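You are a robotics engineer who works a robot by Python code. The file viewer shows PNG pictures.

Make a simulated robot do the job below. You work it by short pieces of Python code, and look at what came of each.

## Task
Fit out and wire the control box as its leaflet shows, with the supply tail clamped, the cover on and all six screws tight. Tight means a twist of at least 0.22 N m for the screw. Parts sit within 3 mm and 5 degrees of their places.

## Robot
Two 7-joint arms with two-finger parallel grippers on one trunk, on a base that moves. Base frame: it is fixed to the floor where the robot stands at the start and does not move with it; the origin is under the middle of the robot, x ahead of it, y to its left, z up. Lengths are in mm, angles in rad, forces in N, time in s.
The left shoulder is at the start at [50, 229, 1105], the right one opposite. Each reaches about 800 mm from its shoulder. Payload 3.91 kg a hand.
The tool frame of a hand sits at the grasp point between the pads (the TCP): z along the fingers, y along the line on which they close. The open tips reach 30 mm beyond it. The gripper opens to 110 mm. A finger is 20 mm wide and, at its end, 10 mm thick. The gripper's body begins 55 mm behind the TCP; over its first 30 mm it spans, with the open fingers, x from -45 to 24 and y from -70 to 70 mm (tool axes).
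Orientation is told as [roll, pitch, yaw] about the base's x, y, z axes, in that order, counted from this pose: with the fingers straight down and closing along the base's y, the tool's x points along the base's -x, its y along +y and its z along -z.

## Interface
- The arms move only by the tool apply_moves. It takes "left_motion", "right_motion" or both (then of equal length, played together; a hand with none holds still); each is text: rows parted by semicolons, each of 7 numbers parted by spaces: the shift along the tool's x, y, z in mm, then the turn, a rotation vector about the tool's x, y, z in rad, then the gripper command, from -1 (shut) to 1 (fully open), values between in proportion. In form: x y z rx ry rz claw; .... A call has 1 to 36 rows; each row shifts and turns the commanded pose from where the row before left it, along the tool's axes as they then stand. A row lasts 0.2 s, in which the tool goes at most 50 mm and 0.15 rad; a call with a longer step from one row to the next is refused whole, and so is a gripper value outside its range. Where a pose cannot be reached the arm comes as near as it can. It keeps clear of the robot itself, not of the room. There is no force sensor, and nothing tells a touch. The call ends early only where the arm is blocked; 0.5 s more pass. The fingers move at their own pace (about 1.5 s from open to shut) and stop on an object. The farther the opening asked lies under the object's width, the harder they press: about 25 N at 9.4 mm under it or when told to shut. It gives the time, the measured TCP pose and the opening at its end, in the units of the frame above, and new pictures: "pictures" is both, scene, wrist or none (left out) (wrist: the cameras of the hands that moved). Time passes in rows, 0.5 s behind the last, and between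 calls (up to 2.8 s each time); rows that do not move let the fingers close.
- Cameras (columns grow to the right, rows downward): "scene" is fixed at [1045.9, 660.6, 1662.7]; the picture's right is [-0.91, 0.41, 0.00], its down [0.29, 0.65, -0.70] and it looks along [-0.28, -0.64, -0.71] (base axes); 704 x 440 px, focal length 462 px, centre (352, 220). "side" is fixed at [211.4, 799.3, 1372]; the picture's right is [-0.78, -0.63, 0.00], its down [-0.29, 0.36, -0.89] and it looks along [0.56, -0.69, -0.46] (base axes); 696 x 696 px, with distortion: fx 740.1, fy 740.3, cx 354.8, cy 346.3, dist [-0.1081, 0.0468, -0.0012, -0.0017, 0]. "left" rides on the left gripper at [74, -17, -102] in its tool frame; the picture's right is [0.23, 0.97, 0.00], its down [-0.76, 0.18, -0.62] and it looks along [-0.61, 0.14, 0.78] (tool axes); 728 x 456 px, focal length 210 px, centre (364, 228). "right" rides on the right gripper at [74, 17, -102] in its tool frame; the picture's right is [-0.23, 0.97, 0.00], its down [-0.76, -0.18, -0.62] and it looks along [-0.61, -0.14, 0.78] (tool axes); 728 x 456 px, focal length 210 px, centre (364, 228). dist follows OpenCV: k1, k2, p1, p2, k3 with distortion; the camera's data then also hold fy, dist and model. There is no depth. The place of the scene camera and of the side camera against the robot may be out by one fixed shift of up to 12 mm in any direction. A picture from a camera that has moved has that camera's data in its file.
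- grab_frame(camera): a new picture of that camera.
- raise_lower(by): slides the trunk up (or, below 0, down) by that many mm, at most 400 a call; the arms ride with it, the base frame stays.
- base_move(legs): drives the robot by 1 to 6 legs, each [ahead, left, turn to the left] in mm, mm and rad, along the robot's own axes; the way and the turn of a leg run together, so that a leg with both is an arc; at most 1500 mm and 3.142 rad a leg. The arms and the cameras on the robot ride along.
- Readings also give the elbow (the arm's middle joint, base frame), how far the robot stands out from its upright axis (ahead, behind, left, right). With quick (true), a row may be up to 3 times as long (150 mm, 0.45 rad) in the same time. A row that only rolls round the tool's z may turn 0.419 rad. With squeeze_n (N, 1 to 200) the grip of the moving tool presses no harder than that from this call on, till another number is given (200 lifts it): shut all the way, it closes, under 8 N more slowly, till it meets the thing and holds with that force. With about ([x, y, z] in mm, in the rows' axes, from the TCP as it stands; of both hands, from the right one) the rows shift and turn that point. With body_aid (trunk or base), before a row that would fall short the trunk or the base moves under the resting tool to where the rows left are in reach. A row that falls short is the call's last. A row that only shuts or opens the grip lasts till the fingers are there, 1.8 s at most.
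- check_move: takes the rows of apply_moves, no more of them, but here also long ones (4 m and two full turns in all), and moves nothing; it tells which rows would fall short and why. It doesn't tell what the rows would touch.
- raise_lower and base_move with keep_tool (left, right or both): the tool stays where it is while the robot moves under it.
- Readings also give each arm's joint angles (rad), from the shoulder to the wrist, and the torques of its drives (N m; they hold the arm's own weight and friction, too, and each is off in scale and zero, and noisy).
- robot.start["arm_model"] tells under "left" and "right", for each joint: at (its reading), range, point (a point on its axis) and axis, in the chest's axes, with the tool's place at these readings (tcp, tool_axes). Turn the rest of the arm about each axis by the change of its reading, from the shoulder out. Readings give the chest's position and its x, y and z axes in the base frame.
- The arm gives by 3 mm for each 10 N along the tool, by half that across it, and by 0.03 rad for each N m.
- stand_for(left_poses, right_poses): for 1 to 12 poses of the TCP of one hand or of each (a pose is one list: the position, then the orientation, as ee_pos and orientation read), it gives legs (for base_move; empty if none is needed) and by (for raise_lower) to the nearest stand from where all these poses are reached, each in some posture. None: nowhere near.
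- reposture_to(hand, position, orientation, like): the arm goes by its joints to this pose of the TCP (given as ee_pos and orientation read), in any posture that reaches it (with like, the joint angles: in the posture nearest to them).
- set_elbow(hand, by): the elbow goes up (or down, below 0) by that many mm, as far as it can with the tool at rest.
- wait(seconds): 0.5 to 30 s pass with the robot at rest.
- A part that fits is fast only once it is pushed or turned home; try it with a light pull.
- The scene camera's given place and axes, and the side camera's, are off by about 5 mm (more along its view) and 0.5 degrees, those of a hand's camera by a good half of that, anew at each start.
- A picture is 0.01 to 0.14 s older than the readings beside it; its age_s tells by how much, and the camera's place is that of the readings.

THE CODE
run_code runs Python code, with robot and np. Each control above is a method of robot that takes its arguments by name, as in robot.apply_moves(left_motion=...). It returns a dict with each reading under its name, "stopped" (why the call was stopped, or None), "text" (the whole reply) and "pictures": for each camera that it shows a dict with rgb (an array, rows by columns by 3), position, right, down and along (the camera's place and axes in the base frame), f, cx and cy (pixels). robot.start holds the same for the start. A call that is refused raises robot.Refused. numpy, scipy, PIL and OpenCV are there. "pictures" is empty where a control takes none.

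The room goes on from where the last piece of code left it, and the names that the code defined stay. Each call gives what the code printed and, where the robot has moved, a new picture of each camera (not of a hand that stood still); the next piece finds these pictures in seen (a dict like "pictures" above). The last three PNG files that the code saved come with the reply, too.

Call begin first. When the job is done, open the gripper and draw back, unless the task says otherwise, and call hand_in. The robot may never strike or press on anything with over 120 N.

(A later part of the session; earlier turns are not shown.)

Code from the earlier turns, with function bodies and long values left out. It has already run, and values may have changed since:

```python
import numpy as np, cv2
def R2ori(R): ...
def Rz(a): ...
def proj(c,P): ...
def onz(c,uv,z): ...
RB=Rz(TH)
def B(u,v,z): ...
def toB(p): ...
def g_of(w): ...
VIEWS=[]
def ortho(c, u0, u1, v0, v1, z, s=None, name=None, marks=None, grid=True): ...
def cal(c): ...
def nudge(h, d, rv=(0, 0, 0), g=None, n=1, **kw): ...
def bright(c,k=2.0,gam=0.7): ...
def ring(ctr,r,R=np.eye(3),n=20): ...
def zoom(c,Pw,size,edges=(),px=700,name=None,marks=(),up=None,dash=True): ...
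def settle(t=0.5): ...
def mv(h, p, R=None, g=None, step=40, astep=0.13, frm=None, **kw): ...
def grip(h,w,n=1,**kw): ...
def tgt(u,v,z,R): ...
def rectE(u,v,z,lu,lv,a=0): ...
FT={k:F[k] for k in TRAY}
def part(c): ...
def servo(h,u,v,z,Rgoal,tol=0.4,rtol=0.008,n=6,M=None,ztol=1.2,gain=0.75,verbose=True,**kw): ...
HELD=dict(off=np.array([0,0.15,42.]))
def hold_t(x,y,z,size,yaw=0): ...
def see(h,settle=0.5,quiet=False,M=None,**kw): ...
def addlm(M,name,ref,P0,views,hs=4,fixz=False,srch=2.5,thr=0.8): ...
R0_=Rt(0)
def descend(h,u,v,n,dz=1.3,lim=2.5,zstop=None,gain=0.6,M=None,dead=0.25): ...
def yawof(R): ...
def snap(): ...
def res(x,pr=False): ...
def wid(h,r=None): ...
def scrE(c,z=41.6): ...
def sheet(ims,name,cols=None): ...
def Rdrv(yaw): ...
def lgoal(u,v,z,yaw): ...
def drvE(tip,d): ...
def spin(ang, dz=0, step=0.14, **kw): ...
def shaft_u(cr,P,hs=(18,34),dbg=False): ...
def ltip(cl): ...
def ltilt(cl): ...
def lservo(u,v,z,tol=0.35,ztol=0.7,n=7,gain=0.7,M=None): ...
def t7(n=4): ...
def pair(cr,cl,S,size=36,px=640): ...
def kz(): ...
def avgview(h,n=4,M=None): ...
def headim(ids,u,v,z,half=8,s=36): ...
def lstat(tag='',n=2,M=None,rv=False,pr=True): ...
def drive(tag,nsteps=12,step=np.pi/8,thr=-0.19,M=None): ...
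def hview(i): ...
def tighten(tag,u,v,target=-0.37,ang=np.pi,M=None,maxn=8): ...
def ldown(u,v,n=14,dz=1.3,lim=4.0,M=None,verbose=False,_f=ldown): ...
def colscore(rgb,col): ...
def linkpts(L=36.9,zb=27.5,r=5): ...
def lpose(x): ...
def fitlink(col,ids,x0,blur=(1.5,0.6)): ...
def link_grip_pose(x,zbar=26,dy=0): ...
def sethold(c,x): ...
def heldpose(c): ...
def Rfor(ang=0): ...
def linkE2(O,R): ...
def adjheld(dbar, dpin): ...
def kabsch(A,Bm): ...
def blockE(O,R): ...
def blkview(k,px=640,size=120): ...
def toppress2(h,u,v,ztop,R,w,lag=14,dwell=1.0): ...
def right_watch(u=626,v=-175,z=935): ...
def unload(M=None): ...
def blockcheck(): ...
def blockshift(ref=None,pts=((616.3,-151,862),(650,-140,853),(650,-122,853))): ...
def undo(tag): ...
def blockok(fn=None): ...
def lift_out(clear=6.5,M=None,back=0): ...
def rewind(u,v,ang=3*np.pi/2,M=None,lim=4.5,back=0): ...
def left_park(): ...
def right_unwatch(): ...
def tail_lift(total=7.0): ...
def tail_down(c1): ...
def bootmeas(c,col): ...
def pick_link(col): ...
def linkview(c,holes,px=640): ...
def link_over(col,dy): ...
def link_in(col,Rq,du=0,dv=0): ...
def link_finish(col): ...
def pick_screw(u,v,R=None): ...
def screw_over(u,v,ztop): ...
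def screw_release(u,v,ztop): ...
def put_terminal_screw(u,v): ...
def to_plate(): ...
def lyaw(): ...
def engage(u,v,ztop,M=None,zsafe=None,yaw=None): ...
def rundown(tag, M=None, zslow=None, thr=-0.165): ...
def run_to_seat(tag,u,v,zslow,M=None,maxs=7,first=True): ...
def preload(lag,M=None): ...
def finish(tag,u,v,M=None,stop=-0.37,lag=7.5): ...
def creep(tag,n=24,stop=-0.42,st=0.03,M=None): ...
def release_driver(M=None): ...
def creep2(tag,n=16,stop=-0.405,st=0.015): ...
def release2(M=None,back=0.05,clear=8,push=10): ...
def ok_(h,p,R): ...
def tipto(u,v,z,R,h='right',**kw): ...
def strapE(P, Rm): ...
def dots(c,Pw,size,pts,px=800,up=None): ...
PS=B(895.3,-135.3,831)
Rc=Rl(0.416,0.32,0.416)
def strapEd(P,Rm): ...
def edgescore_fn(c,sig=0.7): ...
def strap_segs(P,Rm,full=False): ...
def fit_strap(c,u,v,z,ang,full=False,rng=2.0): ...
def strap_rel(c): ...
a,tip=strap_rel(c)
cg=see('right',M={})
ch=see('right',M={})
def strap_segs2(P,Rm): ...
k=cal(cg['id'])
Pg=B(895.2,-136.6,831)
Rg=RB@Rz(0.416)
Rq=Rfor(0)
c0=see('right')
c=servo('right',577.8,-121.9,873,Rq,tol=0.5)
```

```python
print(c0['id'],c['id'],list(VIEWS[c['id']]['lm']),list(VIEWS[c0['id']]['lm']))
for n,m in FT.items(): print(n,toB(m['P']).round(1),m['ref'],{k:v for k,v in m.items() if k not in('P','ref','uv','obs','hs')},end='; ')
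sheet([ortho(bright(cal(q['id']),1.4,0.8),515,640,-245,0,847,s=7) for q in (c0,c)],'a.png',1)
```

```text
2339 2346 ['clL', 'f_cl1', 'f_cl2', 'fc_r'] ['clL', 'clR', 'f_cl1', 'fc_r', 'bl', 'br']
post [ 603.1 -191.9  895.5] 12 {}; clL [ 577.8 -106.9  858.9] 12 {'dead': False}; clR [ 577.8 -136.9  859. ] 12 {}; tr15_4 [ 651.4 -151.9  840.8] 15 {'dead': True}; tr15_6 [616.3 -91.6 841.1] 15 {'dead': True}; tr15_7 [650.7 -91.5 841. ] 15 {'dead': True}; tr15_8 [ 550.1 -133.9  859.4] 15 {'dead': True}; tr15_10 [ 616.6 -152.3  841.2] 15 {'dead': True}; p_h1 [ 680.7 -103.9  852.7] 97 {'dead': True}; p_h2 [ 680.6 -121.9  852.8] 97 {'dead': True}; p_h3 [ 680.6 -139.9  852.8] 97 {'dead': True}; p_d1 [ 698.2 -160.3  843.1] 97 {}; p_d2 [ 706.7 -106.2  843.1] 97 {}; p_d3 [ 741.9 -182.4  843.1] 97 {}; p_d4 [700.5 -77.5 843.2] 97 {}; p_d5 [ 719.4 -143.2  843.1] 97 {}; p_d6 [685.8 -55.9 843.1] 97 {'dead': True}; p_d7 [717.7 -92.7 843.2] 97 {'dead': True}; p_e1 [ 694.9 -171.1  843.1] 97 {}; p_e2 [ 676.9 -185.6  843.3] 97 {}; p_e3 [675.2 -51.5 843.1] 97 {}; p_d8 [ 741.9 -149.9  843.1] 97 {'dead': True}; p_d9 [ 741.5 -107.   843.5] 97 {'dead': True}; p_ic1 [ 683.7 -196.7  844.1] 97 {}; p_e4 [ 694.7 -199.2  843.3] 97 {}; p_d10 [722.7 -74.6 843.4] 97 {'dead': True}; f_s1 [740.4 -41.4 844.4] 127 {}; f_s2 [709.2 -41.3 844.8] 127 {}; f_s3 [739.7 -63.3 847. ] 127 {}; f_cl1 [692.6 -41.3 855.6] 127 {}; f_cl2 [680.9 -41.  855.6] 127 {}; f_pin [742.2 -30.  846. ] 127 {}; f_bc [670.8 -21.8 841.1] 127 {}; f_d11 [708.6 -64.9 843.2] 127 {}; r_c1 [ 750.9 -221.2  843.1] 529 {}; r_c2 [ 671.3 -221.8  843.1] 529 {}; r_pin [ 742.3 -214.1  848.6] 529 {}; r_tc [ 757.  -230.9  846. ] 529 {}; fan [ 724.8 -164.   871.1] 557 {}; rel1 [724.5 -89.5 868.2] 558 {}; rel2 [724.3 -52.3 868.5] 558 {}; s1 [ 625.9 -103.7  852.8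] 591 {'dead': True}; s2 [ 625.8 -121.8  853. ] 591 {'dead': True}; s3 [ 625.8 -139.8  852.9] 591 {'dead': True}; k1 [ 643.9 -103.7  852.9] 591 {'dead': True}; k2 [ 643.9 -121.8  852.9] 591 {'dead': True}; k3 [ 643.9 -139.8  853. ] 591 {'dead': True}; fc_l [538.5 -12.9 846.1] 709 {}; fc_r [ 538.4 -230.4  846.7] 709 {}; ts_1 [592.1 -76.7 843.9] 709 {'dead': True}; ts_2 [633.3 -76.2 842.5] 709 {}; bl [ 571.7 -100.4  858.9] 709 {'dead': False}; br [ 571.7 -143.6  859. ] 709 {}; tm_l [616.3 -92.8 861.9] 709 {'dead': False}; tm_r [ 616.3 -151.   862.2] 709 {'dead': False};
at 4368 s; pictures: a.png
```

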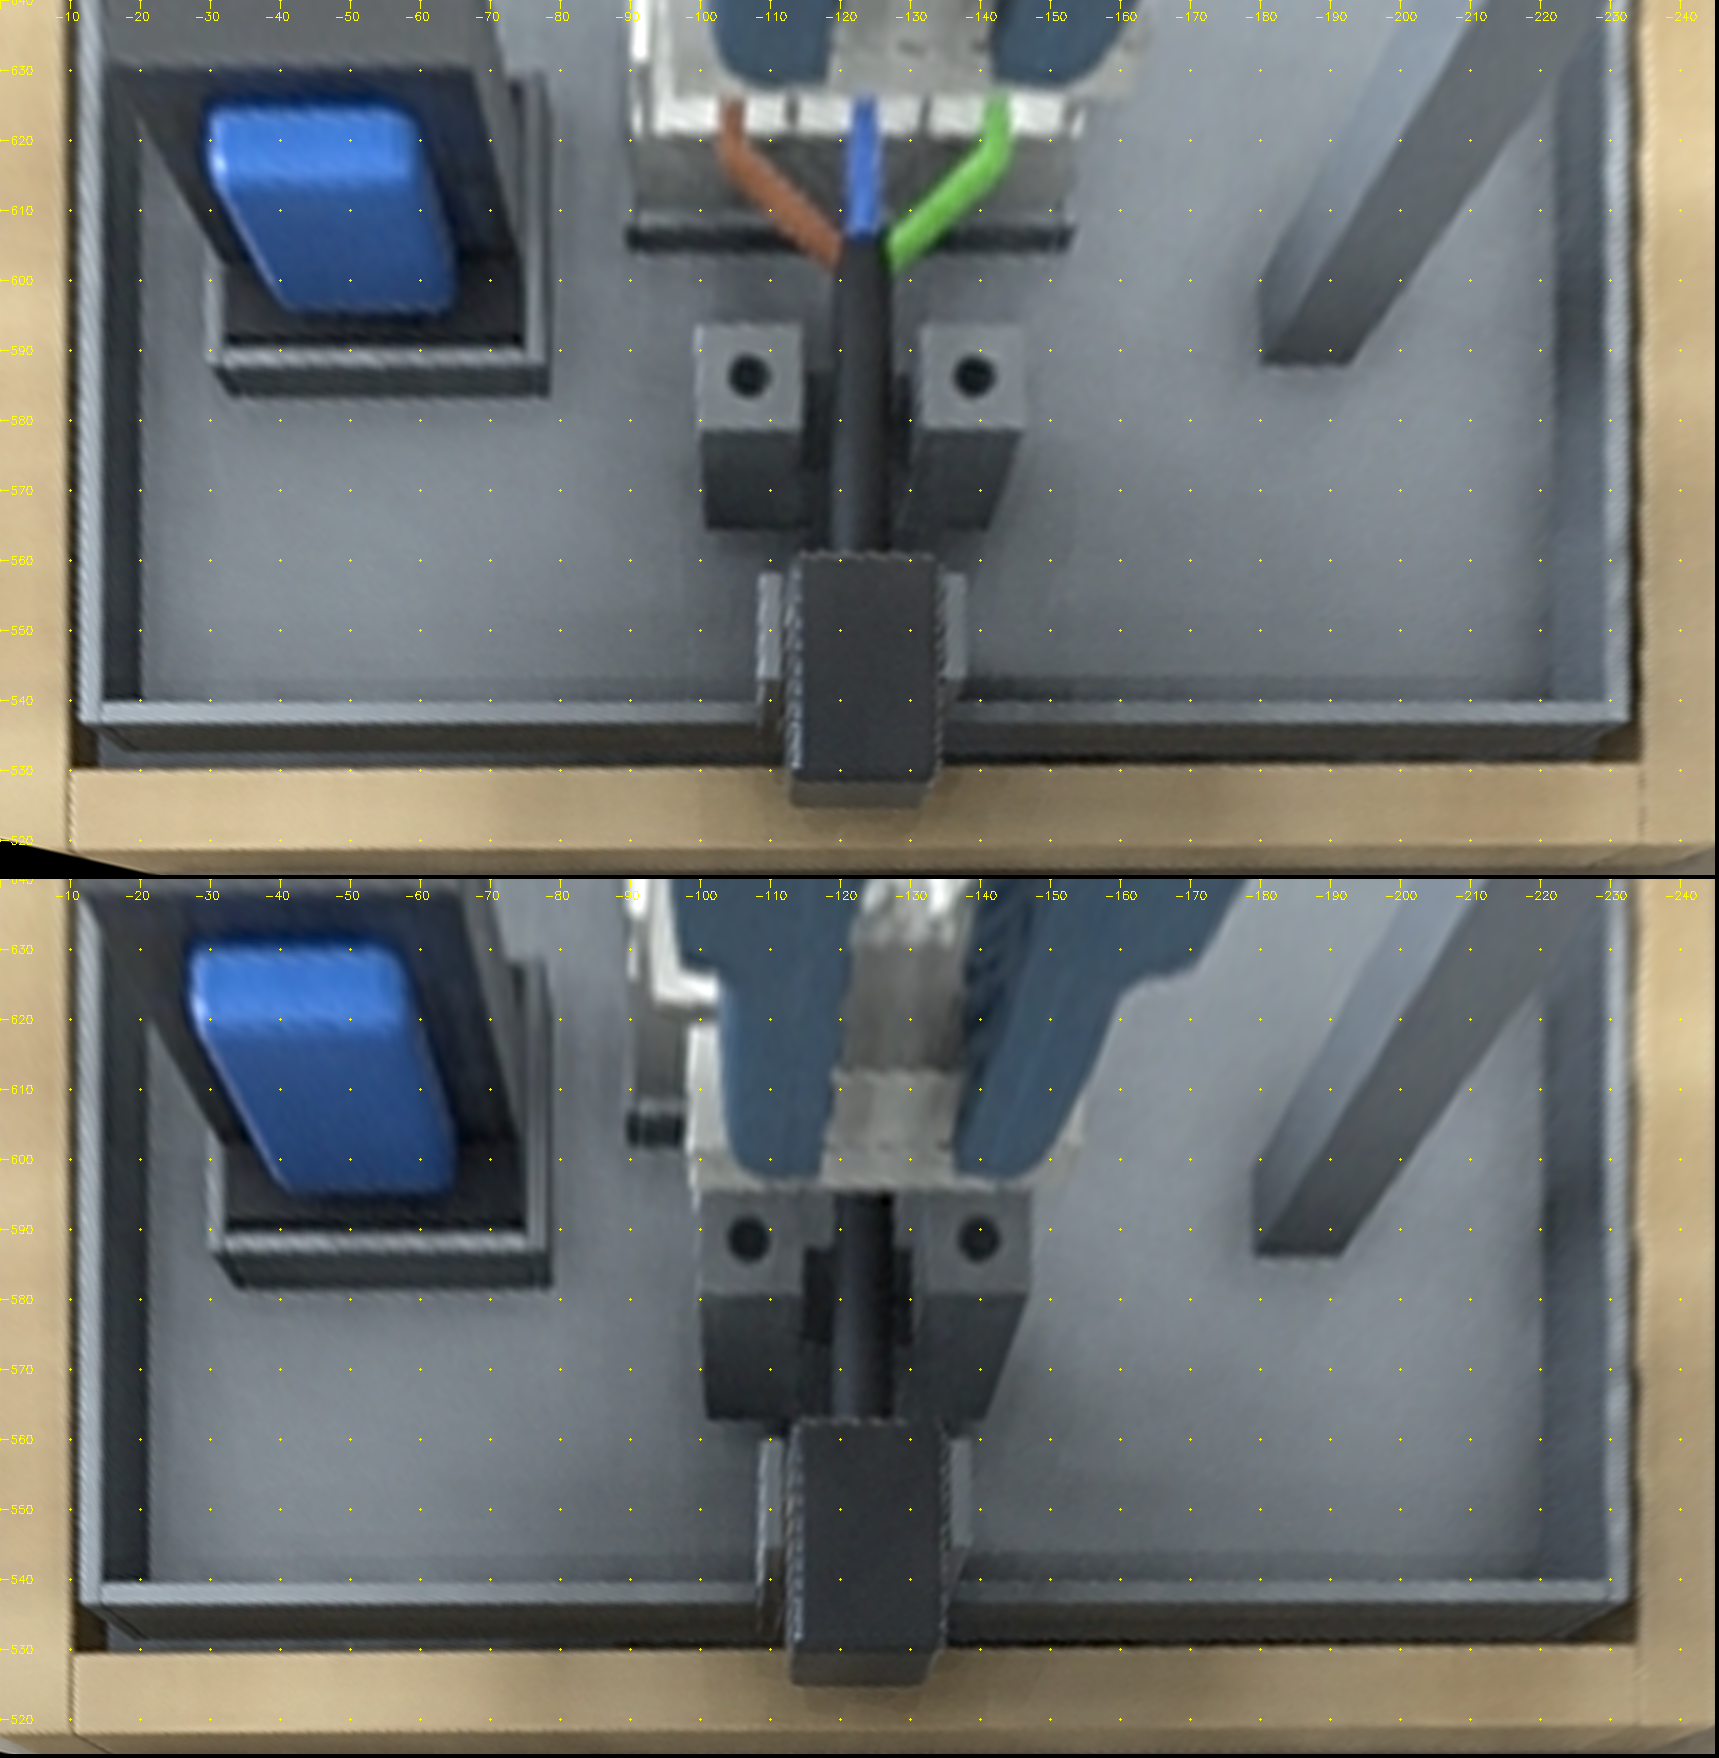

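```python
k=cal(2346)
def via(k,u,v,z0,z):
    return tuple(toB(onz(k,proj(k,B(u,v,z0))[0],z)))
FC={}
for n,(u,v,z) in dict(pk1=(588,-31,843.9),pk2=(588,-77.5,843.9),tl=(538.3,-13,846.5),tr=(538.3,-230.5,846.5),po1=(586.5,-179.5,835.5),po2=(586.5,-191.5,835.5),bb1=(563,-101,835.5),bb2=(563,-140,835.5),sv1=(561,-110,859.3),sv2=(561,-137,859.3),pk3=(582,-78,835.5)).items():
    addlm(FC,n,2346,via(k,u,v,847,z),[2339,2340,2345],hs=4,fixz=True)
c=see('right',M=FC); print(part(c))
c=servo('right',577.8,-121.9,863,Rq,tol=0.35,M=FC,n=7,ztol=0.8)
def boss_view(q,size=60): 
    q=cal(q['id']); return zoom(bright(q,1.5,0.85),B(577.8,-121.9,860),size,[strapEd(*heldpose(q)),rectE(577.8,-106.9,859,14,14)+rectE(577.8,-136.9,859,14,14)],900)
sheet([boss_view(c)],'a.png',1)
```

```text
pk1 [590.83 -29.33 843.9 ] [2346, 2339, 2340, 2345] [0.09 0.24 0.29 0.41]
pk2 [590.86 -76.76 843.9 ] [2346, 2339, 2340, 2345] [0.15 0.25 0.26 0.4 ]
tl [538.57 -12.65 846.5 ] [2346, 2339, 2340, 2345] [0.02 0.19 0.25 0.39]
tr [ 538.54 -231.01  846.5 ] [2346, 2339, 2340, 2345] [0.06 0.01 0.02 0.08]
po1 [ 596.49 -185.62  835.5 ] [2346, 2339, 2340, 2345] [0.1  0.09 0.03 0.05]
po2 [ 596.49 -198.61  835.5 ] [2346, 2339, 2340, 2345] [0.1  0.04 0.06 0.02]
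bb1 [ 571.03 -100.55  835.5 ] [2346, 2339, 2340, 2345] [0.06 0.09 0.06 0.16]
bb2 [ 570.99 -142.89  835.5 ] [2346, 2339, 2340, 2345] [0.08 0.1  0.05 0.11]
sv1 [ 552.49 -109.61  859.3 ] [2346, 2339, 2340, 2345] [0.06 0.04 0.04 0.11]
sv2 [ 552.41 -134.15  859.3 ] [2346, 2339, 2340, 2345] [0.14 0.04 0.05 0.07]
pk3 [591.59 -75.7  835.5 ] [2346, 2339, 2340, 2345] [0.09 0.13 0.2  0.27]
view 2347 tcp [ 568.23 -122.29  909.45] ori [-0.0032 -0.3209 -0.0039] w 13.3 lm 11/11 med 0.07 dev [-0.89  0.78  0.44]
[ 578.32122521 -121.99541875  873.41884312]
  servo it 2 err [ 0.04 -0.11  0.23] [ 0.004  -0.0001 -0.0036] lm 10/10 med 0.13 dev [-0.62  1.    0.9 ]
at 4371 s; pictures: scene, right, side, a.png
```

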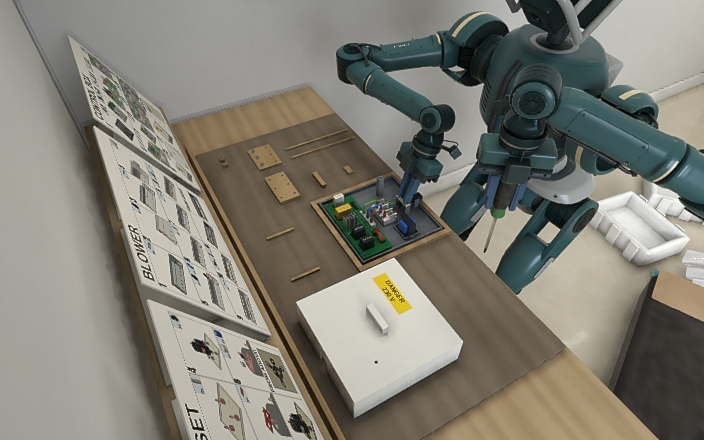

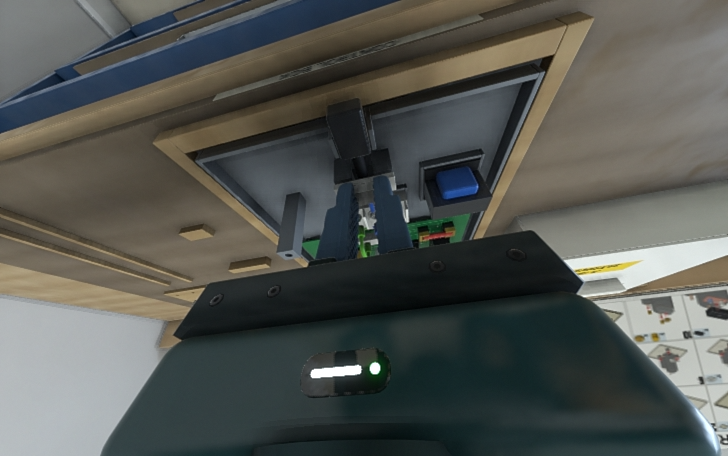

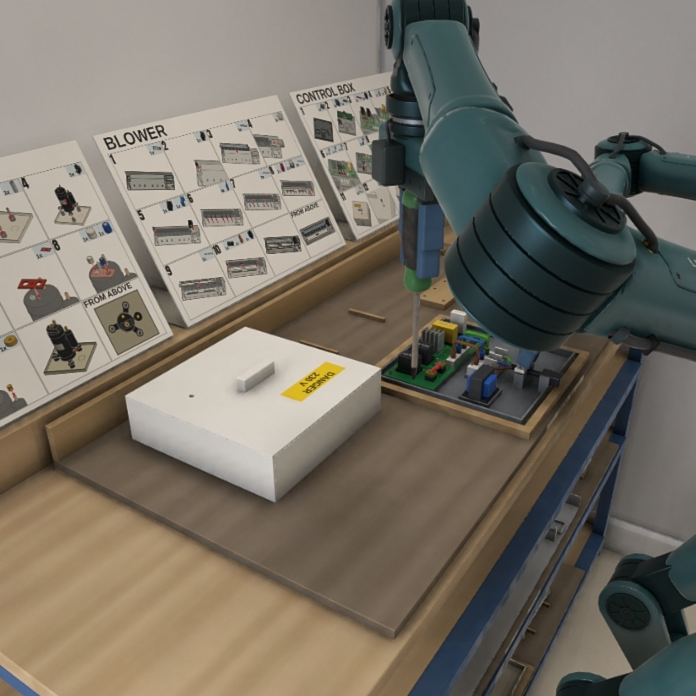

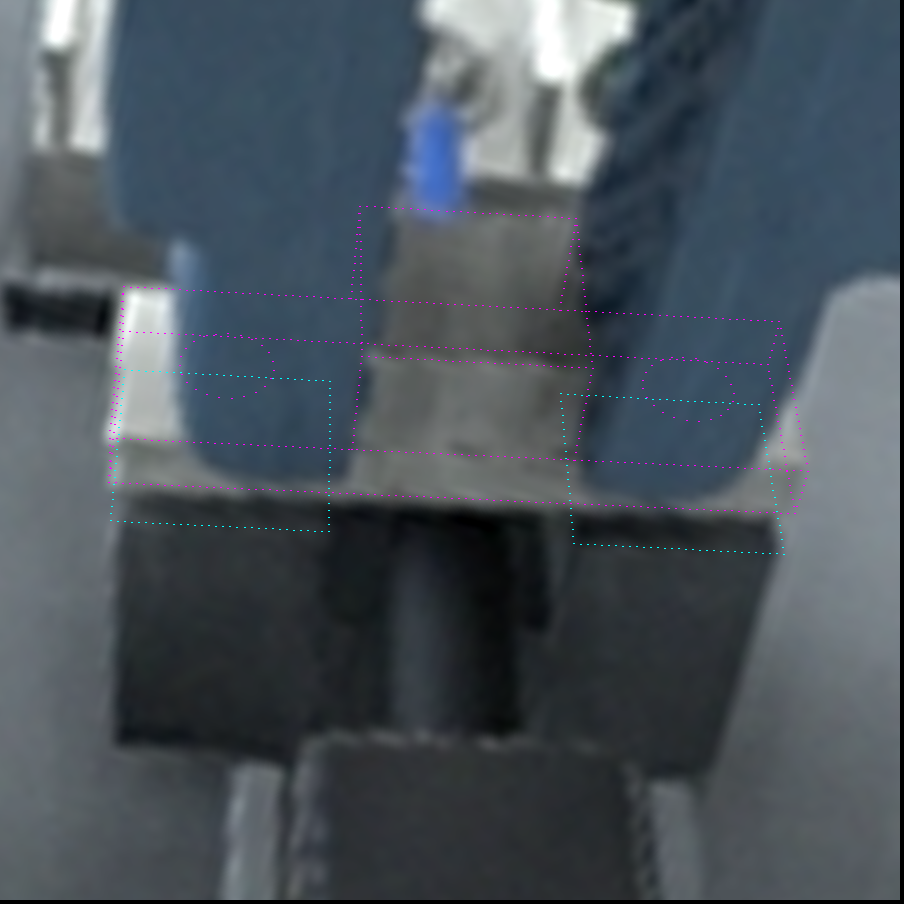

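```python
c=descend('right',577.8,-121.9,7,dz=1.0,lim=1.6,M=FC)
sheet([boss_view(c)],'a.png',1)
```

```text
cmd -1.0 lag 1.0 part [ 577.79 -121.85  862.78] ori [-0.003 -0.322  0.004] F [-0.2 -0.2 -0.3] lm 10/10
cmd -2.0 lag 0.5 part [ 577.8  -121.76  861.28] ori [-0.004 -0.322  0.004] F [ 0.2  0.  -0. ] lm 10/10
cmd -3.0 lag 1.0 part [ 578.32 -121.27  860.75] ori [-0.003 -0.321  0.005] F [ 0.   1.1 -1. ] lm 10/10
cmd -4.0 lag 1.5 part [ 578.39 -121.26  860.28] ori [-0.002 -0.322  0.004] F [0.8 1.3 1.3] lm 10/10
cmd -5.0 lag 2.4 part [ 577.14 -121.39  860.24] ori [ 0.    -0.322  0.003] F [0.6 1.  3. ] lm 10/10
at 4377 s; pictures: scene, side, a.png
```

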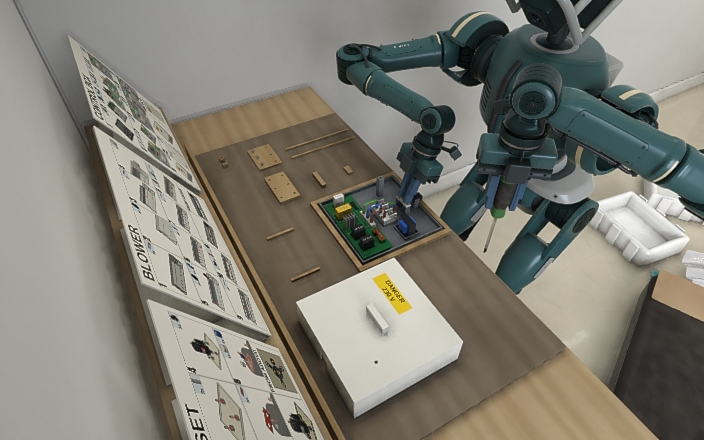

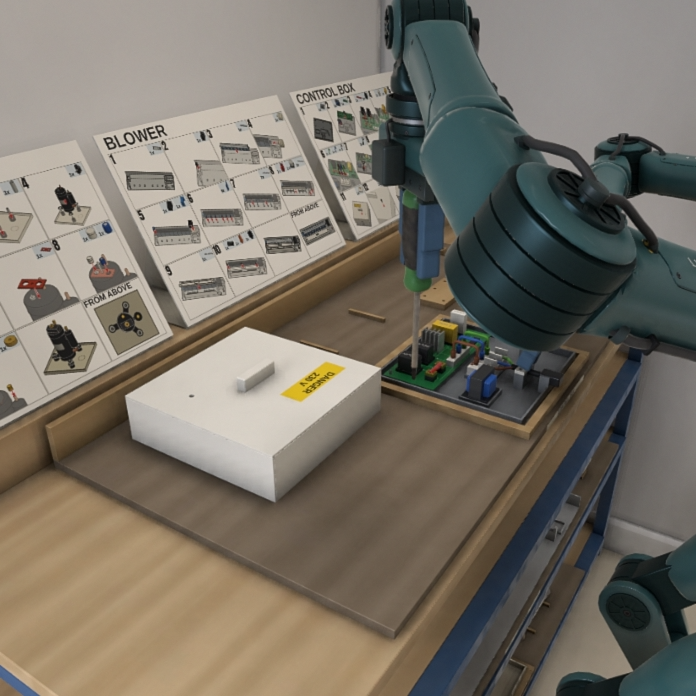

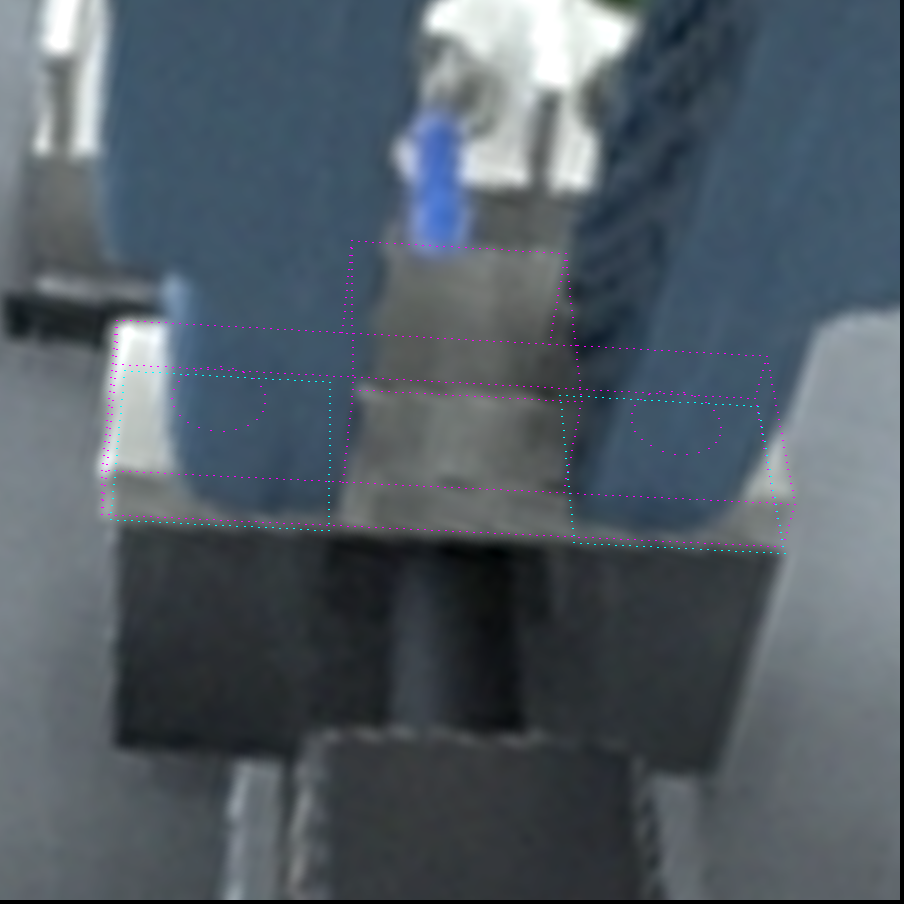

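```python
nudge('right',(0.1,-0.6,0.8),n=2); c=see('right',M=FC,quiet=True); print(part(c).round(2))
if part(c)[1]>-121.6: nudge('right',(0,-0.4,0),n=2); c=see('right',M=FC,quiet=True); print(part(c).round(2))
grip('right',17); settle(0.5); grip('right',24); c1=see('right',M=FC)
nudge('right',(0,0,12),n=3); nudge('right',(0,0,20),g=g_of(60),n=3); c2=see('right',M=FC)
for n in ('clL','clR','bl','br'): FT[n]['dead']=True
mv('right',B(640,-122,945),R0_); c3=see('right')
mv('right',B(660,-122,935),R0_); c4=see('right')
for q in (c2,c3,c4):
    for z in (859,860): print(q['id'],z,fit_strap(cal(q['id']),577.8,-121.9,z,0,True))
sheet([ortho(bright(cal(q['id']),1.3,0.9),560,596,-152,-92,863,s=14,marks=[(577.8,-106.9),(577.8,-136.9)]) for q in (c2,c3,c4)],'a.png',2)
```

```text
[ 577.13 -121.38  860.21]
[ 577.27 -122.69  860.2 ]
view 2359 tcp [ 567.84 -123.51  895.83] ori [-0.0057 -0.3182  0.0065] w 23.8 lm 10/10 med 0.14 dev [-0.09  1.06  0.02]
view 2360 tcp [ 567.32 -122.48  926.53] ori [-0.0058 -0.3172  0.0073] w 60.1 lm 11/11 med 0.11 dev [-0.03  1.33 -0.03]
view 2361 tcp [ 639.89 -123.39  944.22] ori [ 0.0054 -0.0003 -0.0042] w 60.1 lm 10/11 med 0.17 dev [ 0.16  1.24 -0.33]
view 2362 tcp [ 661.08 -121.55  937.02] ori [-0.0018  0.0046  0.006 ] w 60.1 lm 12/13 med 0.20 dev [0.08 0.31 0.02]
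2360 859 (array([ 578.12921747, -120.63147554,    0.00659743]), 0.5717634319091216)
2360 860 (array([ 577.315936  , -120.55559434,    0.0065827 ]), 0.575872537742751)
2361 859 (array([ 577.74713398, -120.60761085,    0.00555902]), 0.661784235791529)
2361 860 (array([ 577.70121265, -120.54804645,    0.0051522 ]), 0.6670291830164807)
2362 859 (array([ 577.66586928, -120.76145383,    0.00231566]), 0.6375340099756955)
2362 860 (array([ 577.74543252, -120.69771852,    0.00239805]), 0.6436461399580614)
at 4388 s; pictures: scene, right, side, a.png
```

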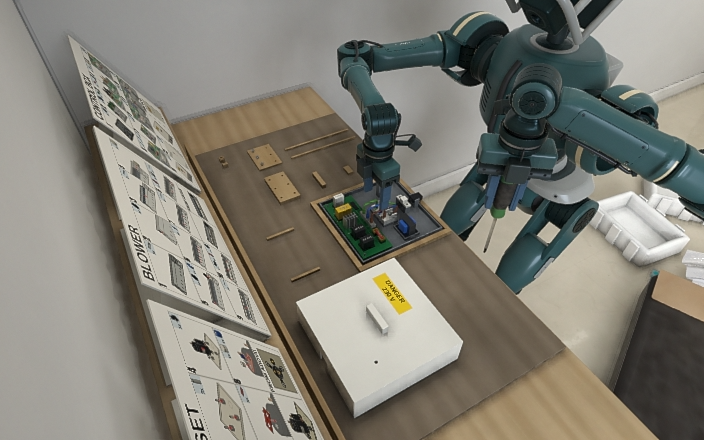

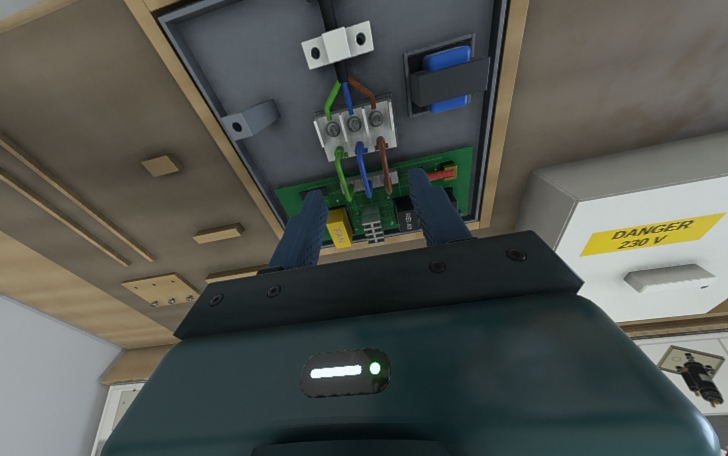

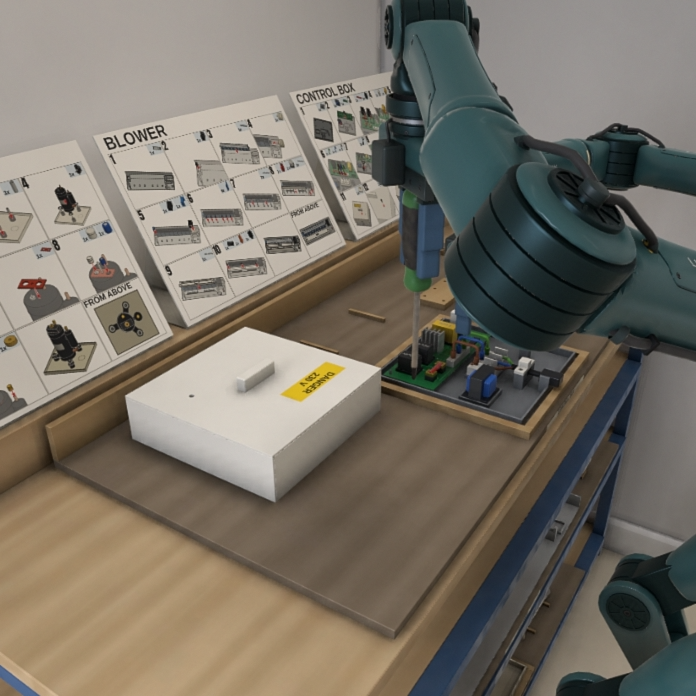

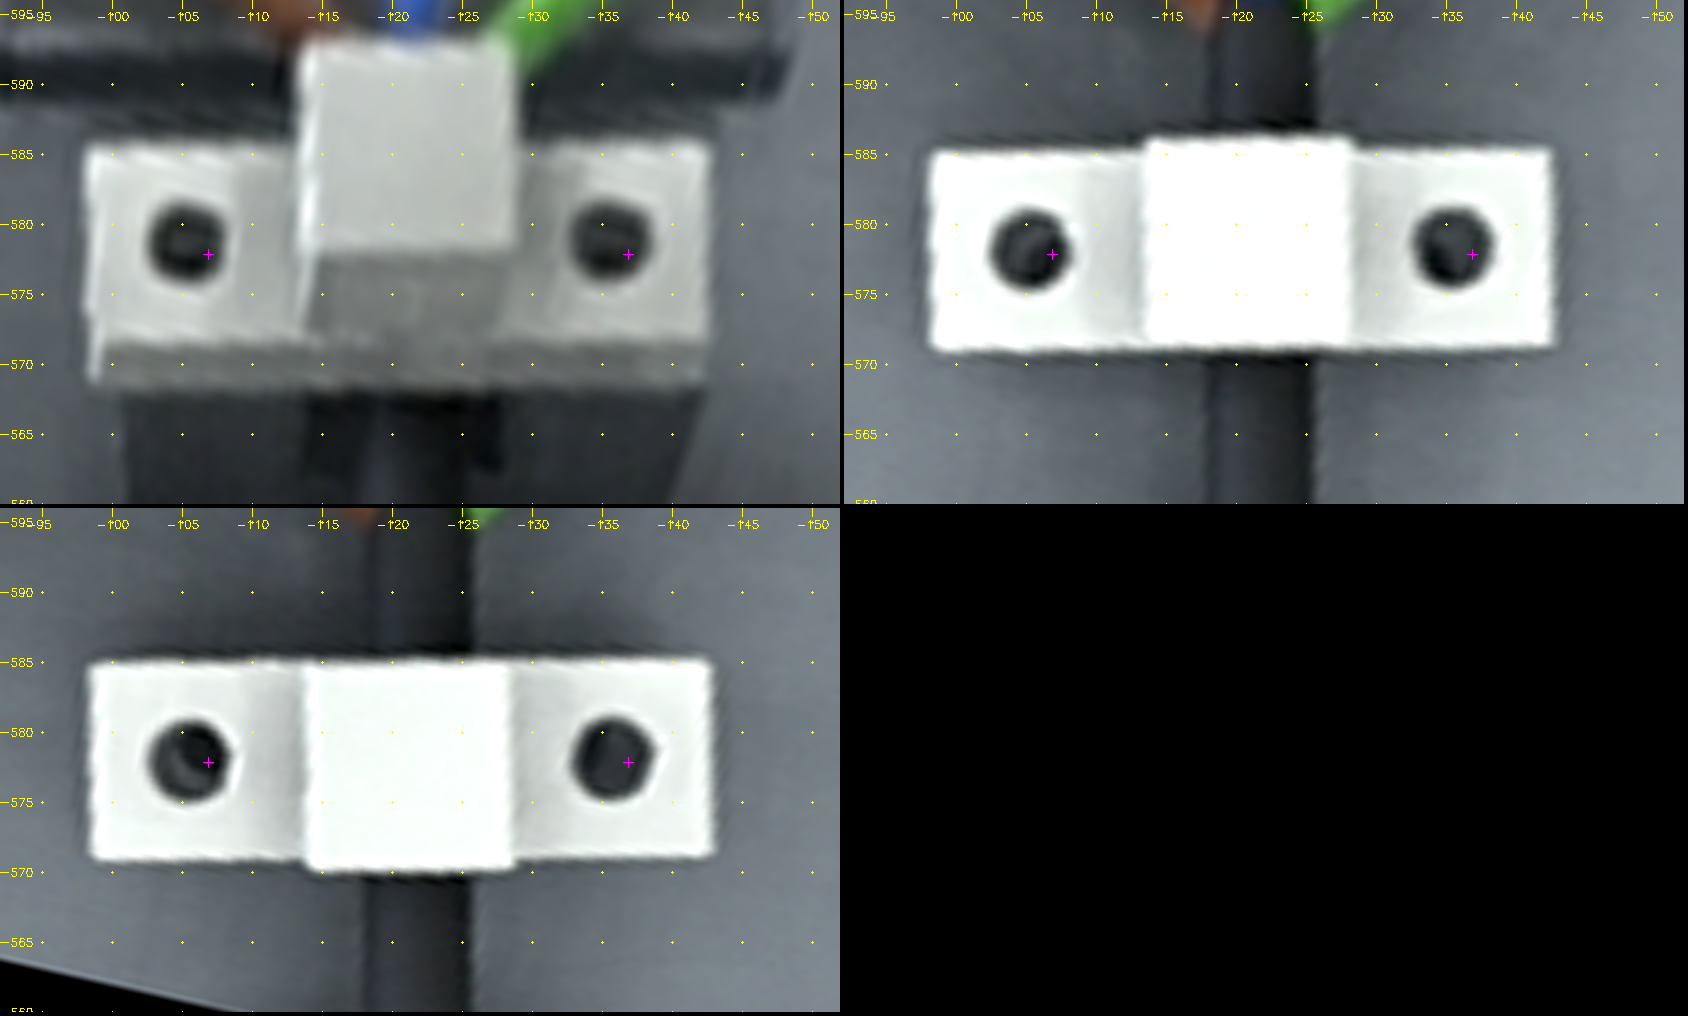

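```python
FC2={**{k:v for k,v in FC.items()}, **{k:v for k,v in FT.items()}}
print(fit_strap(cal(c1['id']),577.8,-121.9,859.5,0,False))
hold_t(0,0.1,31,(1,1,1))
mv('right',B(577.8,-121.9,925),R0_,g=g_of(24))
c=servo('right',577.8,-121.9,880,R0_,tol=0.5,M=FC2)
c=servo('right',577.8,-121.9,866,R0_,tol=0.25,ztol=0.8,n=10,M=FC2)
print(part(c).round(2))
def fing_view(q,P=(577.8,-121.9,864),size=60):
    q=cal(q['id']); return zoom(bright(q,1.2,0.9),B(*P),size,[strapEd(B(577.8,-121.9,859.3),RB)],800)
sheet([fing_view(c1),fing_view(c)],'a.png',2)
```

```text
(array([ 578.37914318, -122.21518241,    0.01973633]), 0.26490737813964876)
  servo it 2 err [-0.01  0.06  0.19] [0.0048 0.0025 0.003 ] lm 8/13 med 0.38 dev [-0.32  0.82 -0.82]
  servo it 2 err [0.09 0.15 0.07] [-0.0032  0.0051  0.0027] lm 8/12 med 0.45 dev [-0.43  0.76 -0.55]
[ 577.71 -122.05  865.93]
at 4395 s; pictures: scene, right, side, a.png
```

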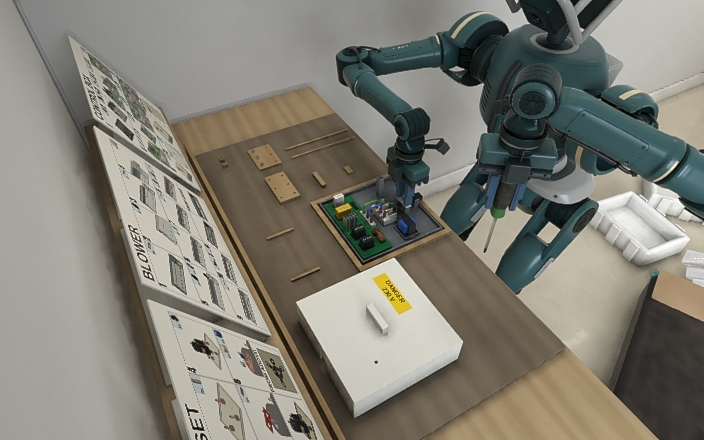

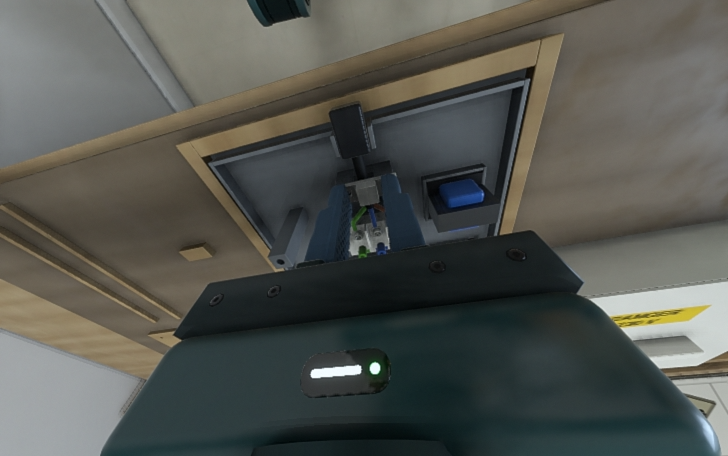

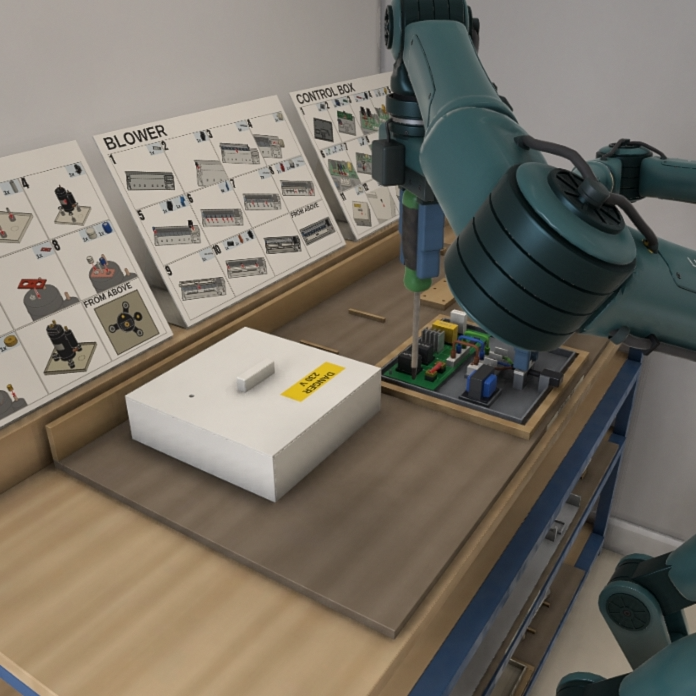

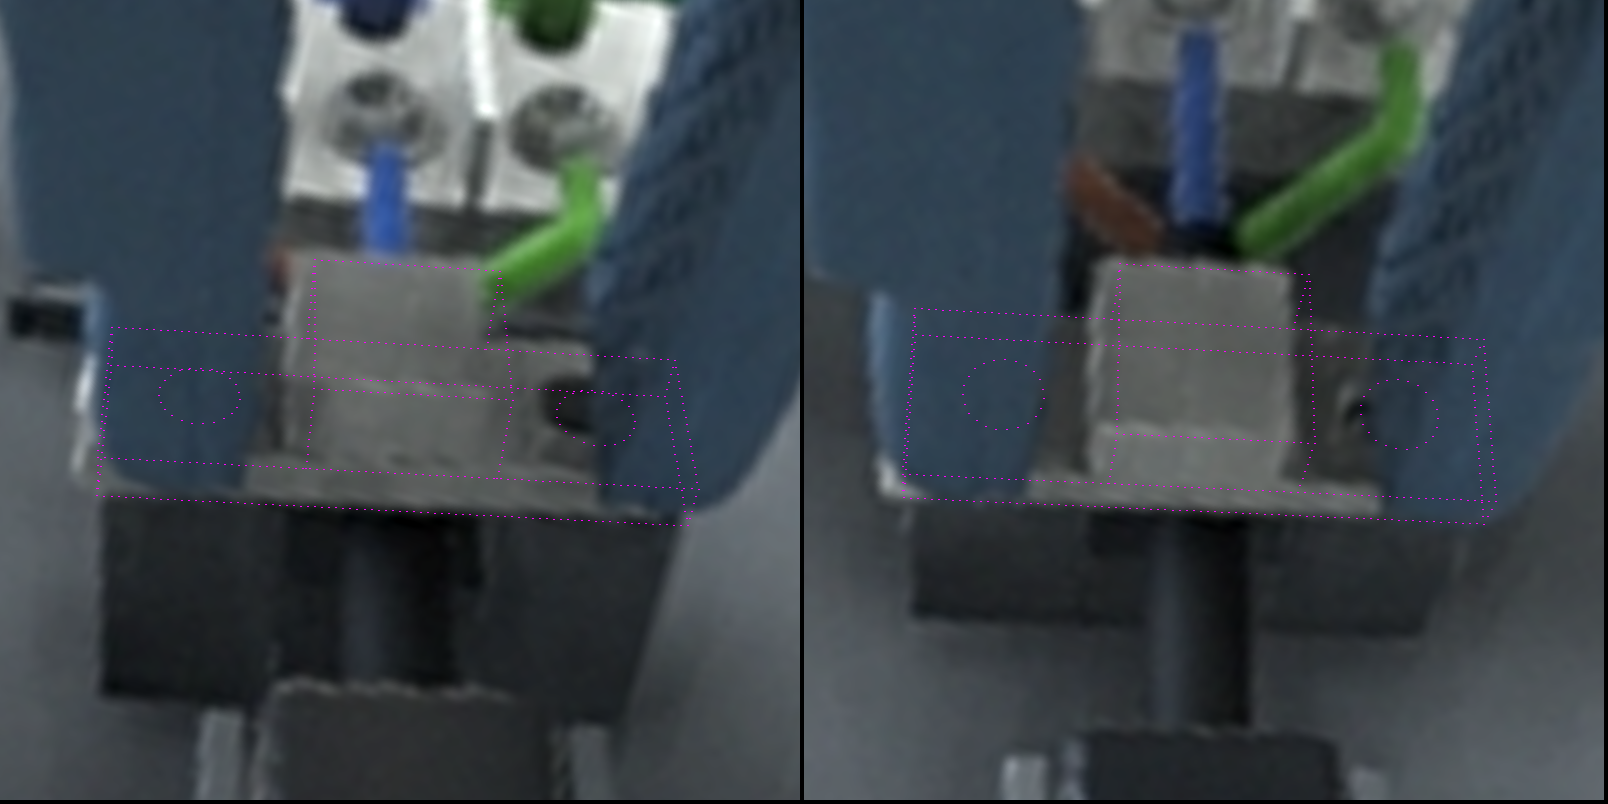

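```python
grip('right',0,squeeze_n=5); settle(1.0); cc=see('right',M=FC2); print(part(cc).round(2))
grip('right',19); settle(0.5); cd=see('right',M=FC2)
nudge('right',(0,0,10),n=3); nudge('right',(0,0,20),g=g_of(60),n=3); c2=see('right',M=FC2)
mv('right',B(650,-122,935),R0_); c4=see('right')
for q in (c2,c4): print(q['id'],fit_strap(cal(q['id']),577.8,-121.9,859.4,0,True))
sheet([fing_view(cc),fing_view(cd)]+[ortho(bright(cal(q['id']),1.2,0.8),560,596,-150,-93,863.4,s=14,marks=[(577.8,-106.9),(577.8,-136.9)]) for q in (c2,c4)],'a.png',2)
```

```text
view 2369 tcp [ 577.6  -122.2   896.88] ori [ 0.003  -0.0052 -0.0028] w 13.7 lm 7/12 med 0.49 dev [-0.49  0.77 -0.54]
[ 577.76 -122.01  865.89]
view 2370 tcp [ 577.61 -122.19  896.86] ori [ 0.0031 -0.005  -0.0028] w 18.6 lm 8/12 med 0.46 dev [-0.47  0.77 -0.56]
view 2371 tcp [ 577.28 -122.05  926.32] ori [ 0.0025 -0.0055 -0.0031] w 59.9 lm 7/10 med 0.18 dev [ 0.52  0.44 -0.23]
view 2372 tcp [ 651.33 -124.21  934.83] ori [0.0018 0.0014 0.0058] w 59.9 lm 11/12 med 0.15 dev [ 0.04  1.09 -0.47]
2371 (array([ 577.59106166, -121.90854283,   -0.00035011]), 0.5765709272077727)
2372 (array([ 577.61396453, -121.99396506,   -0.00640499]), 0.6515115345032593)
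at 4403 s; pictures: scene, right, side, a.png
```

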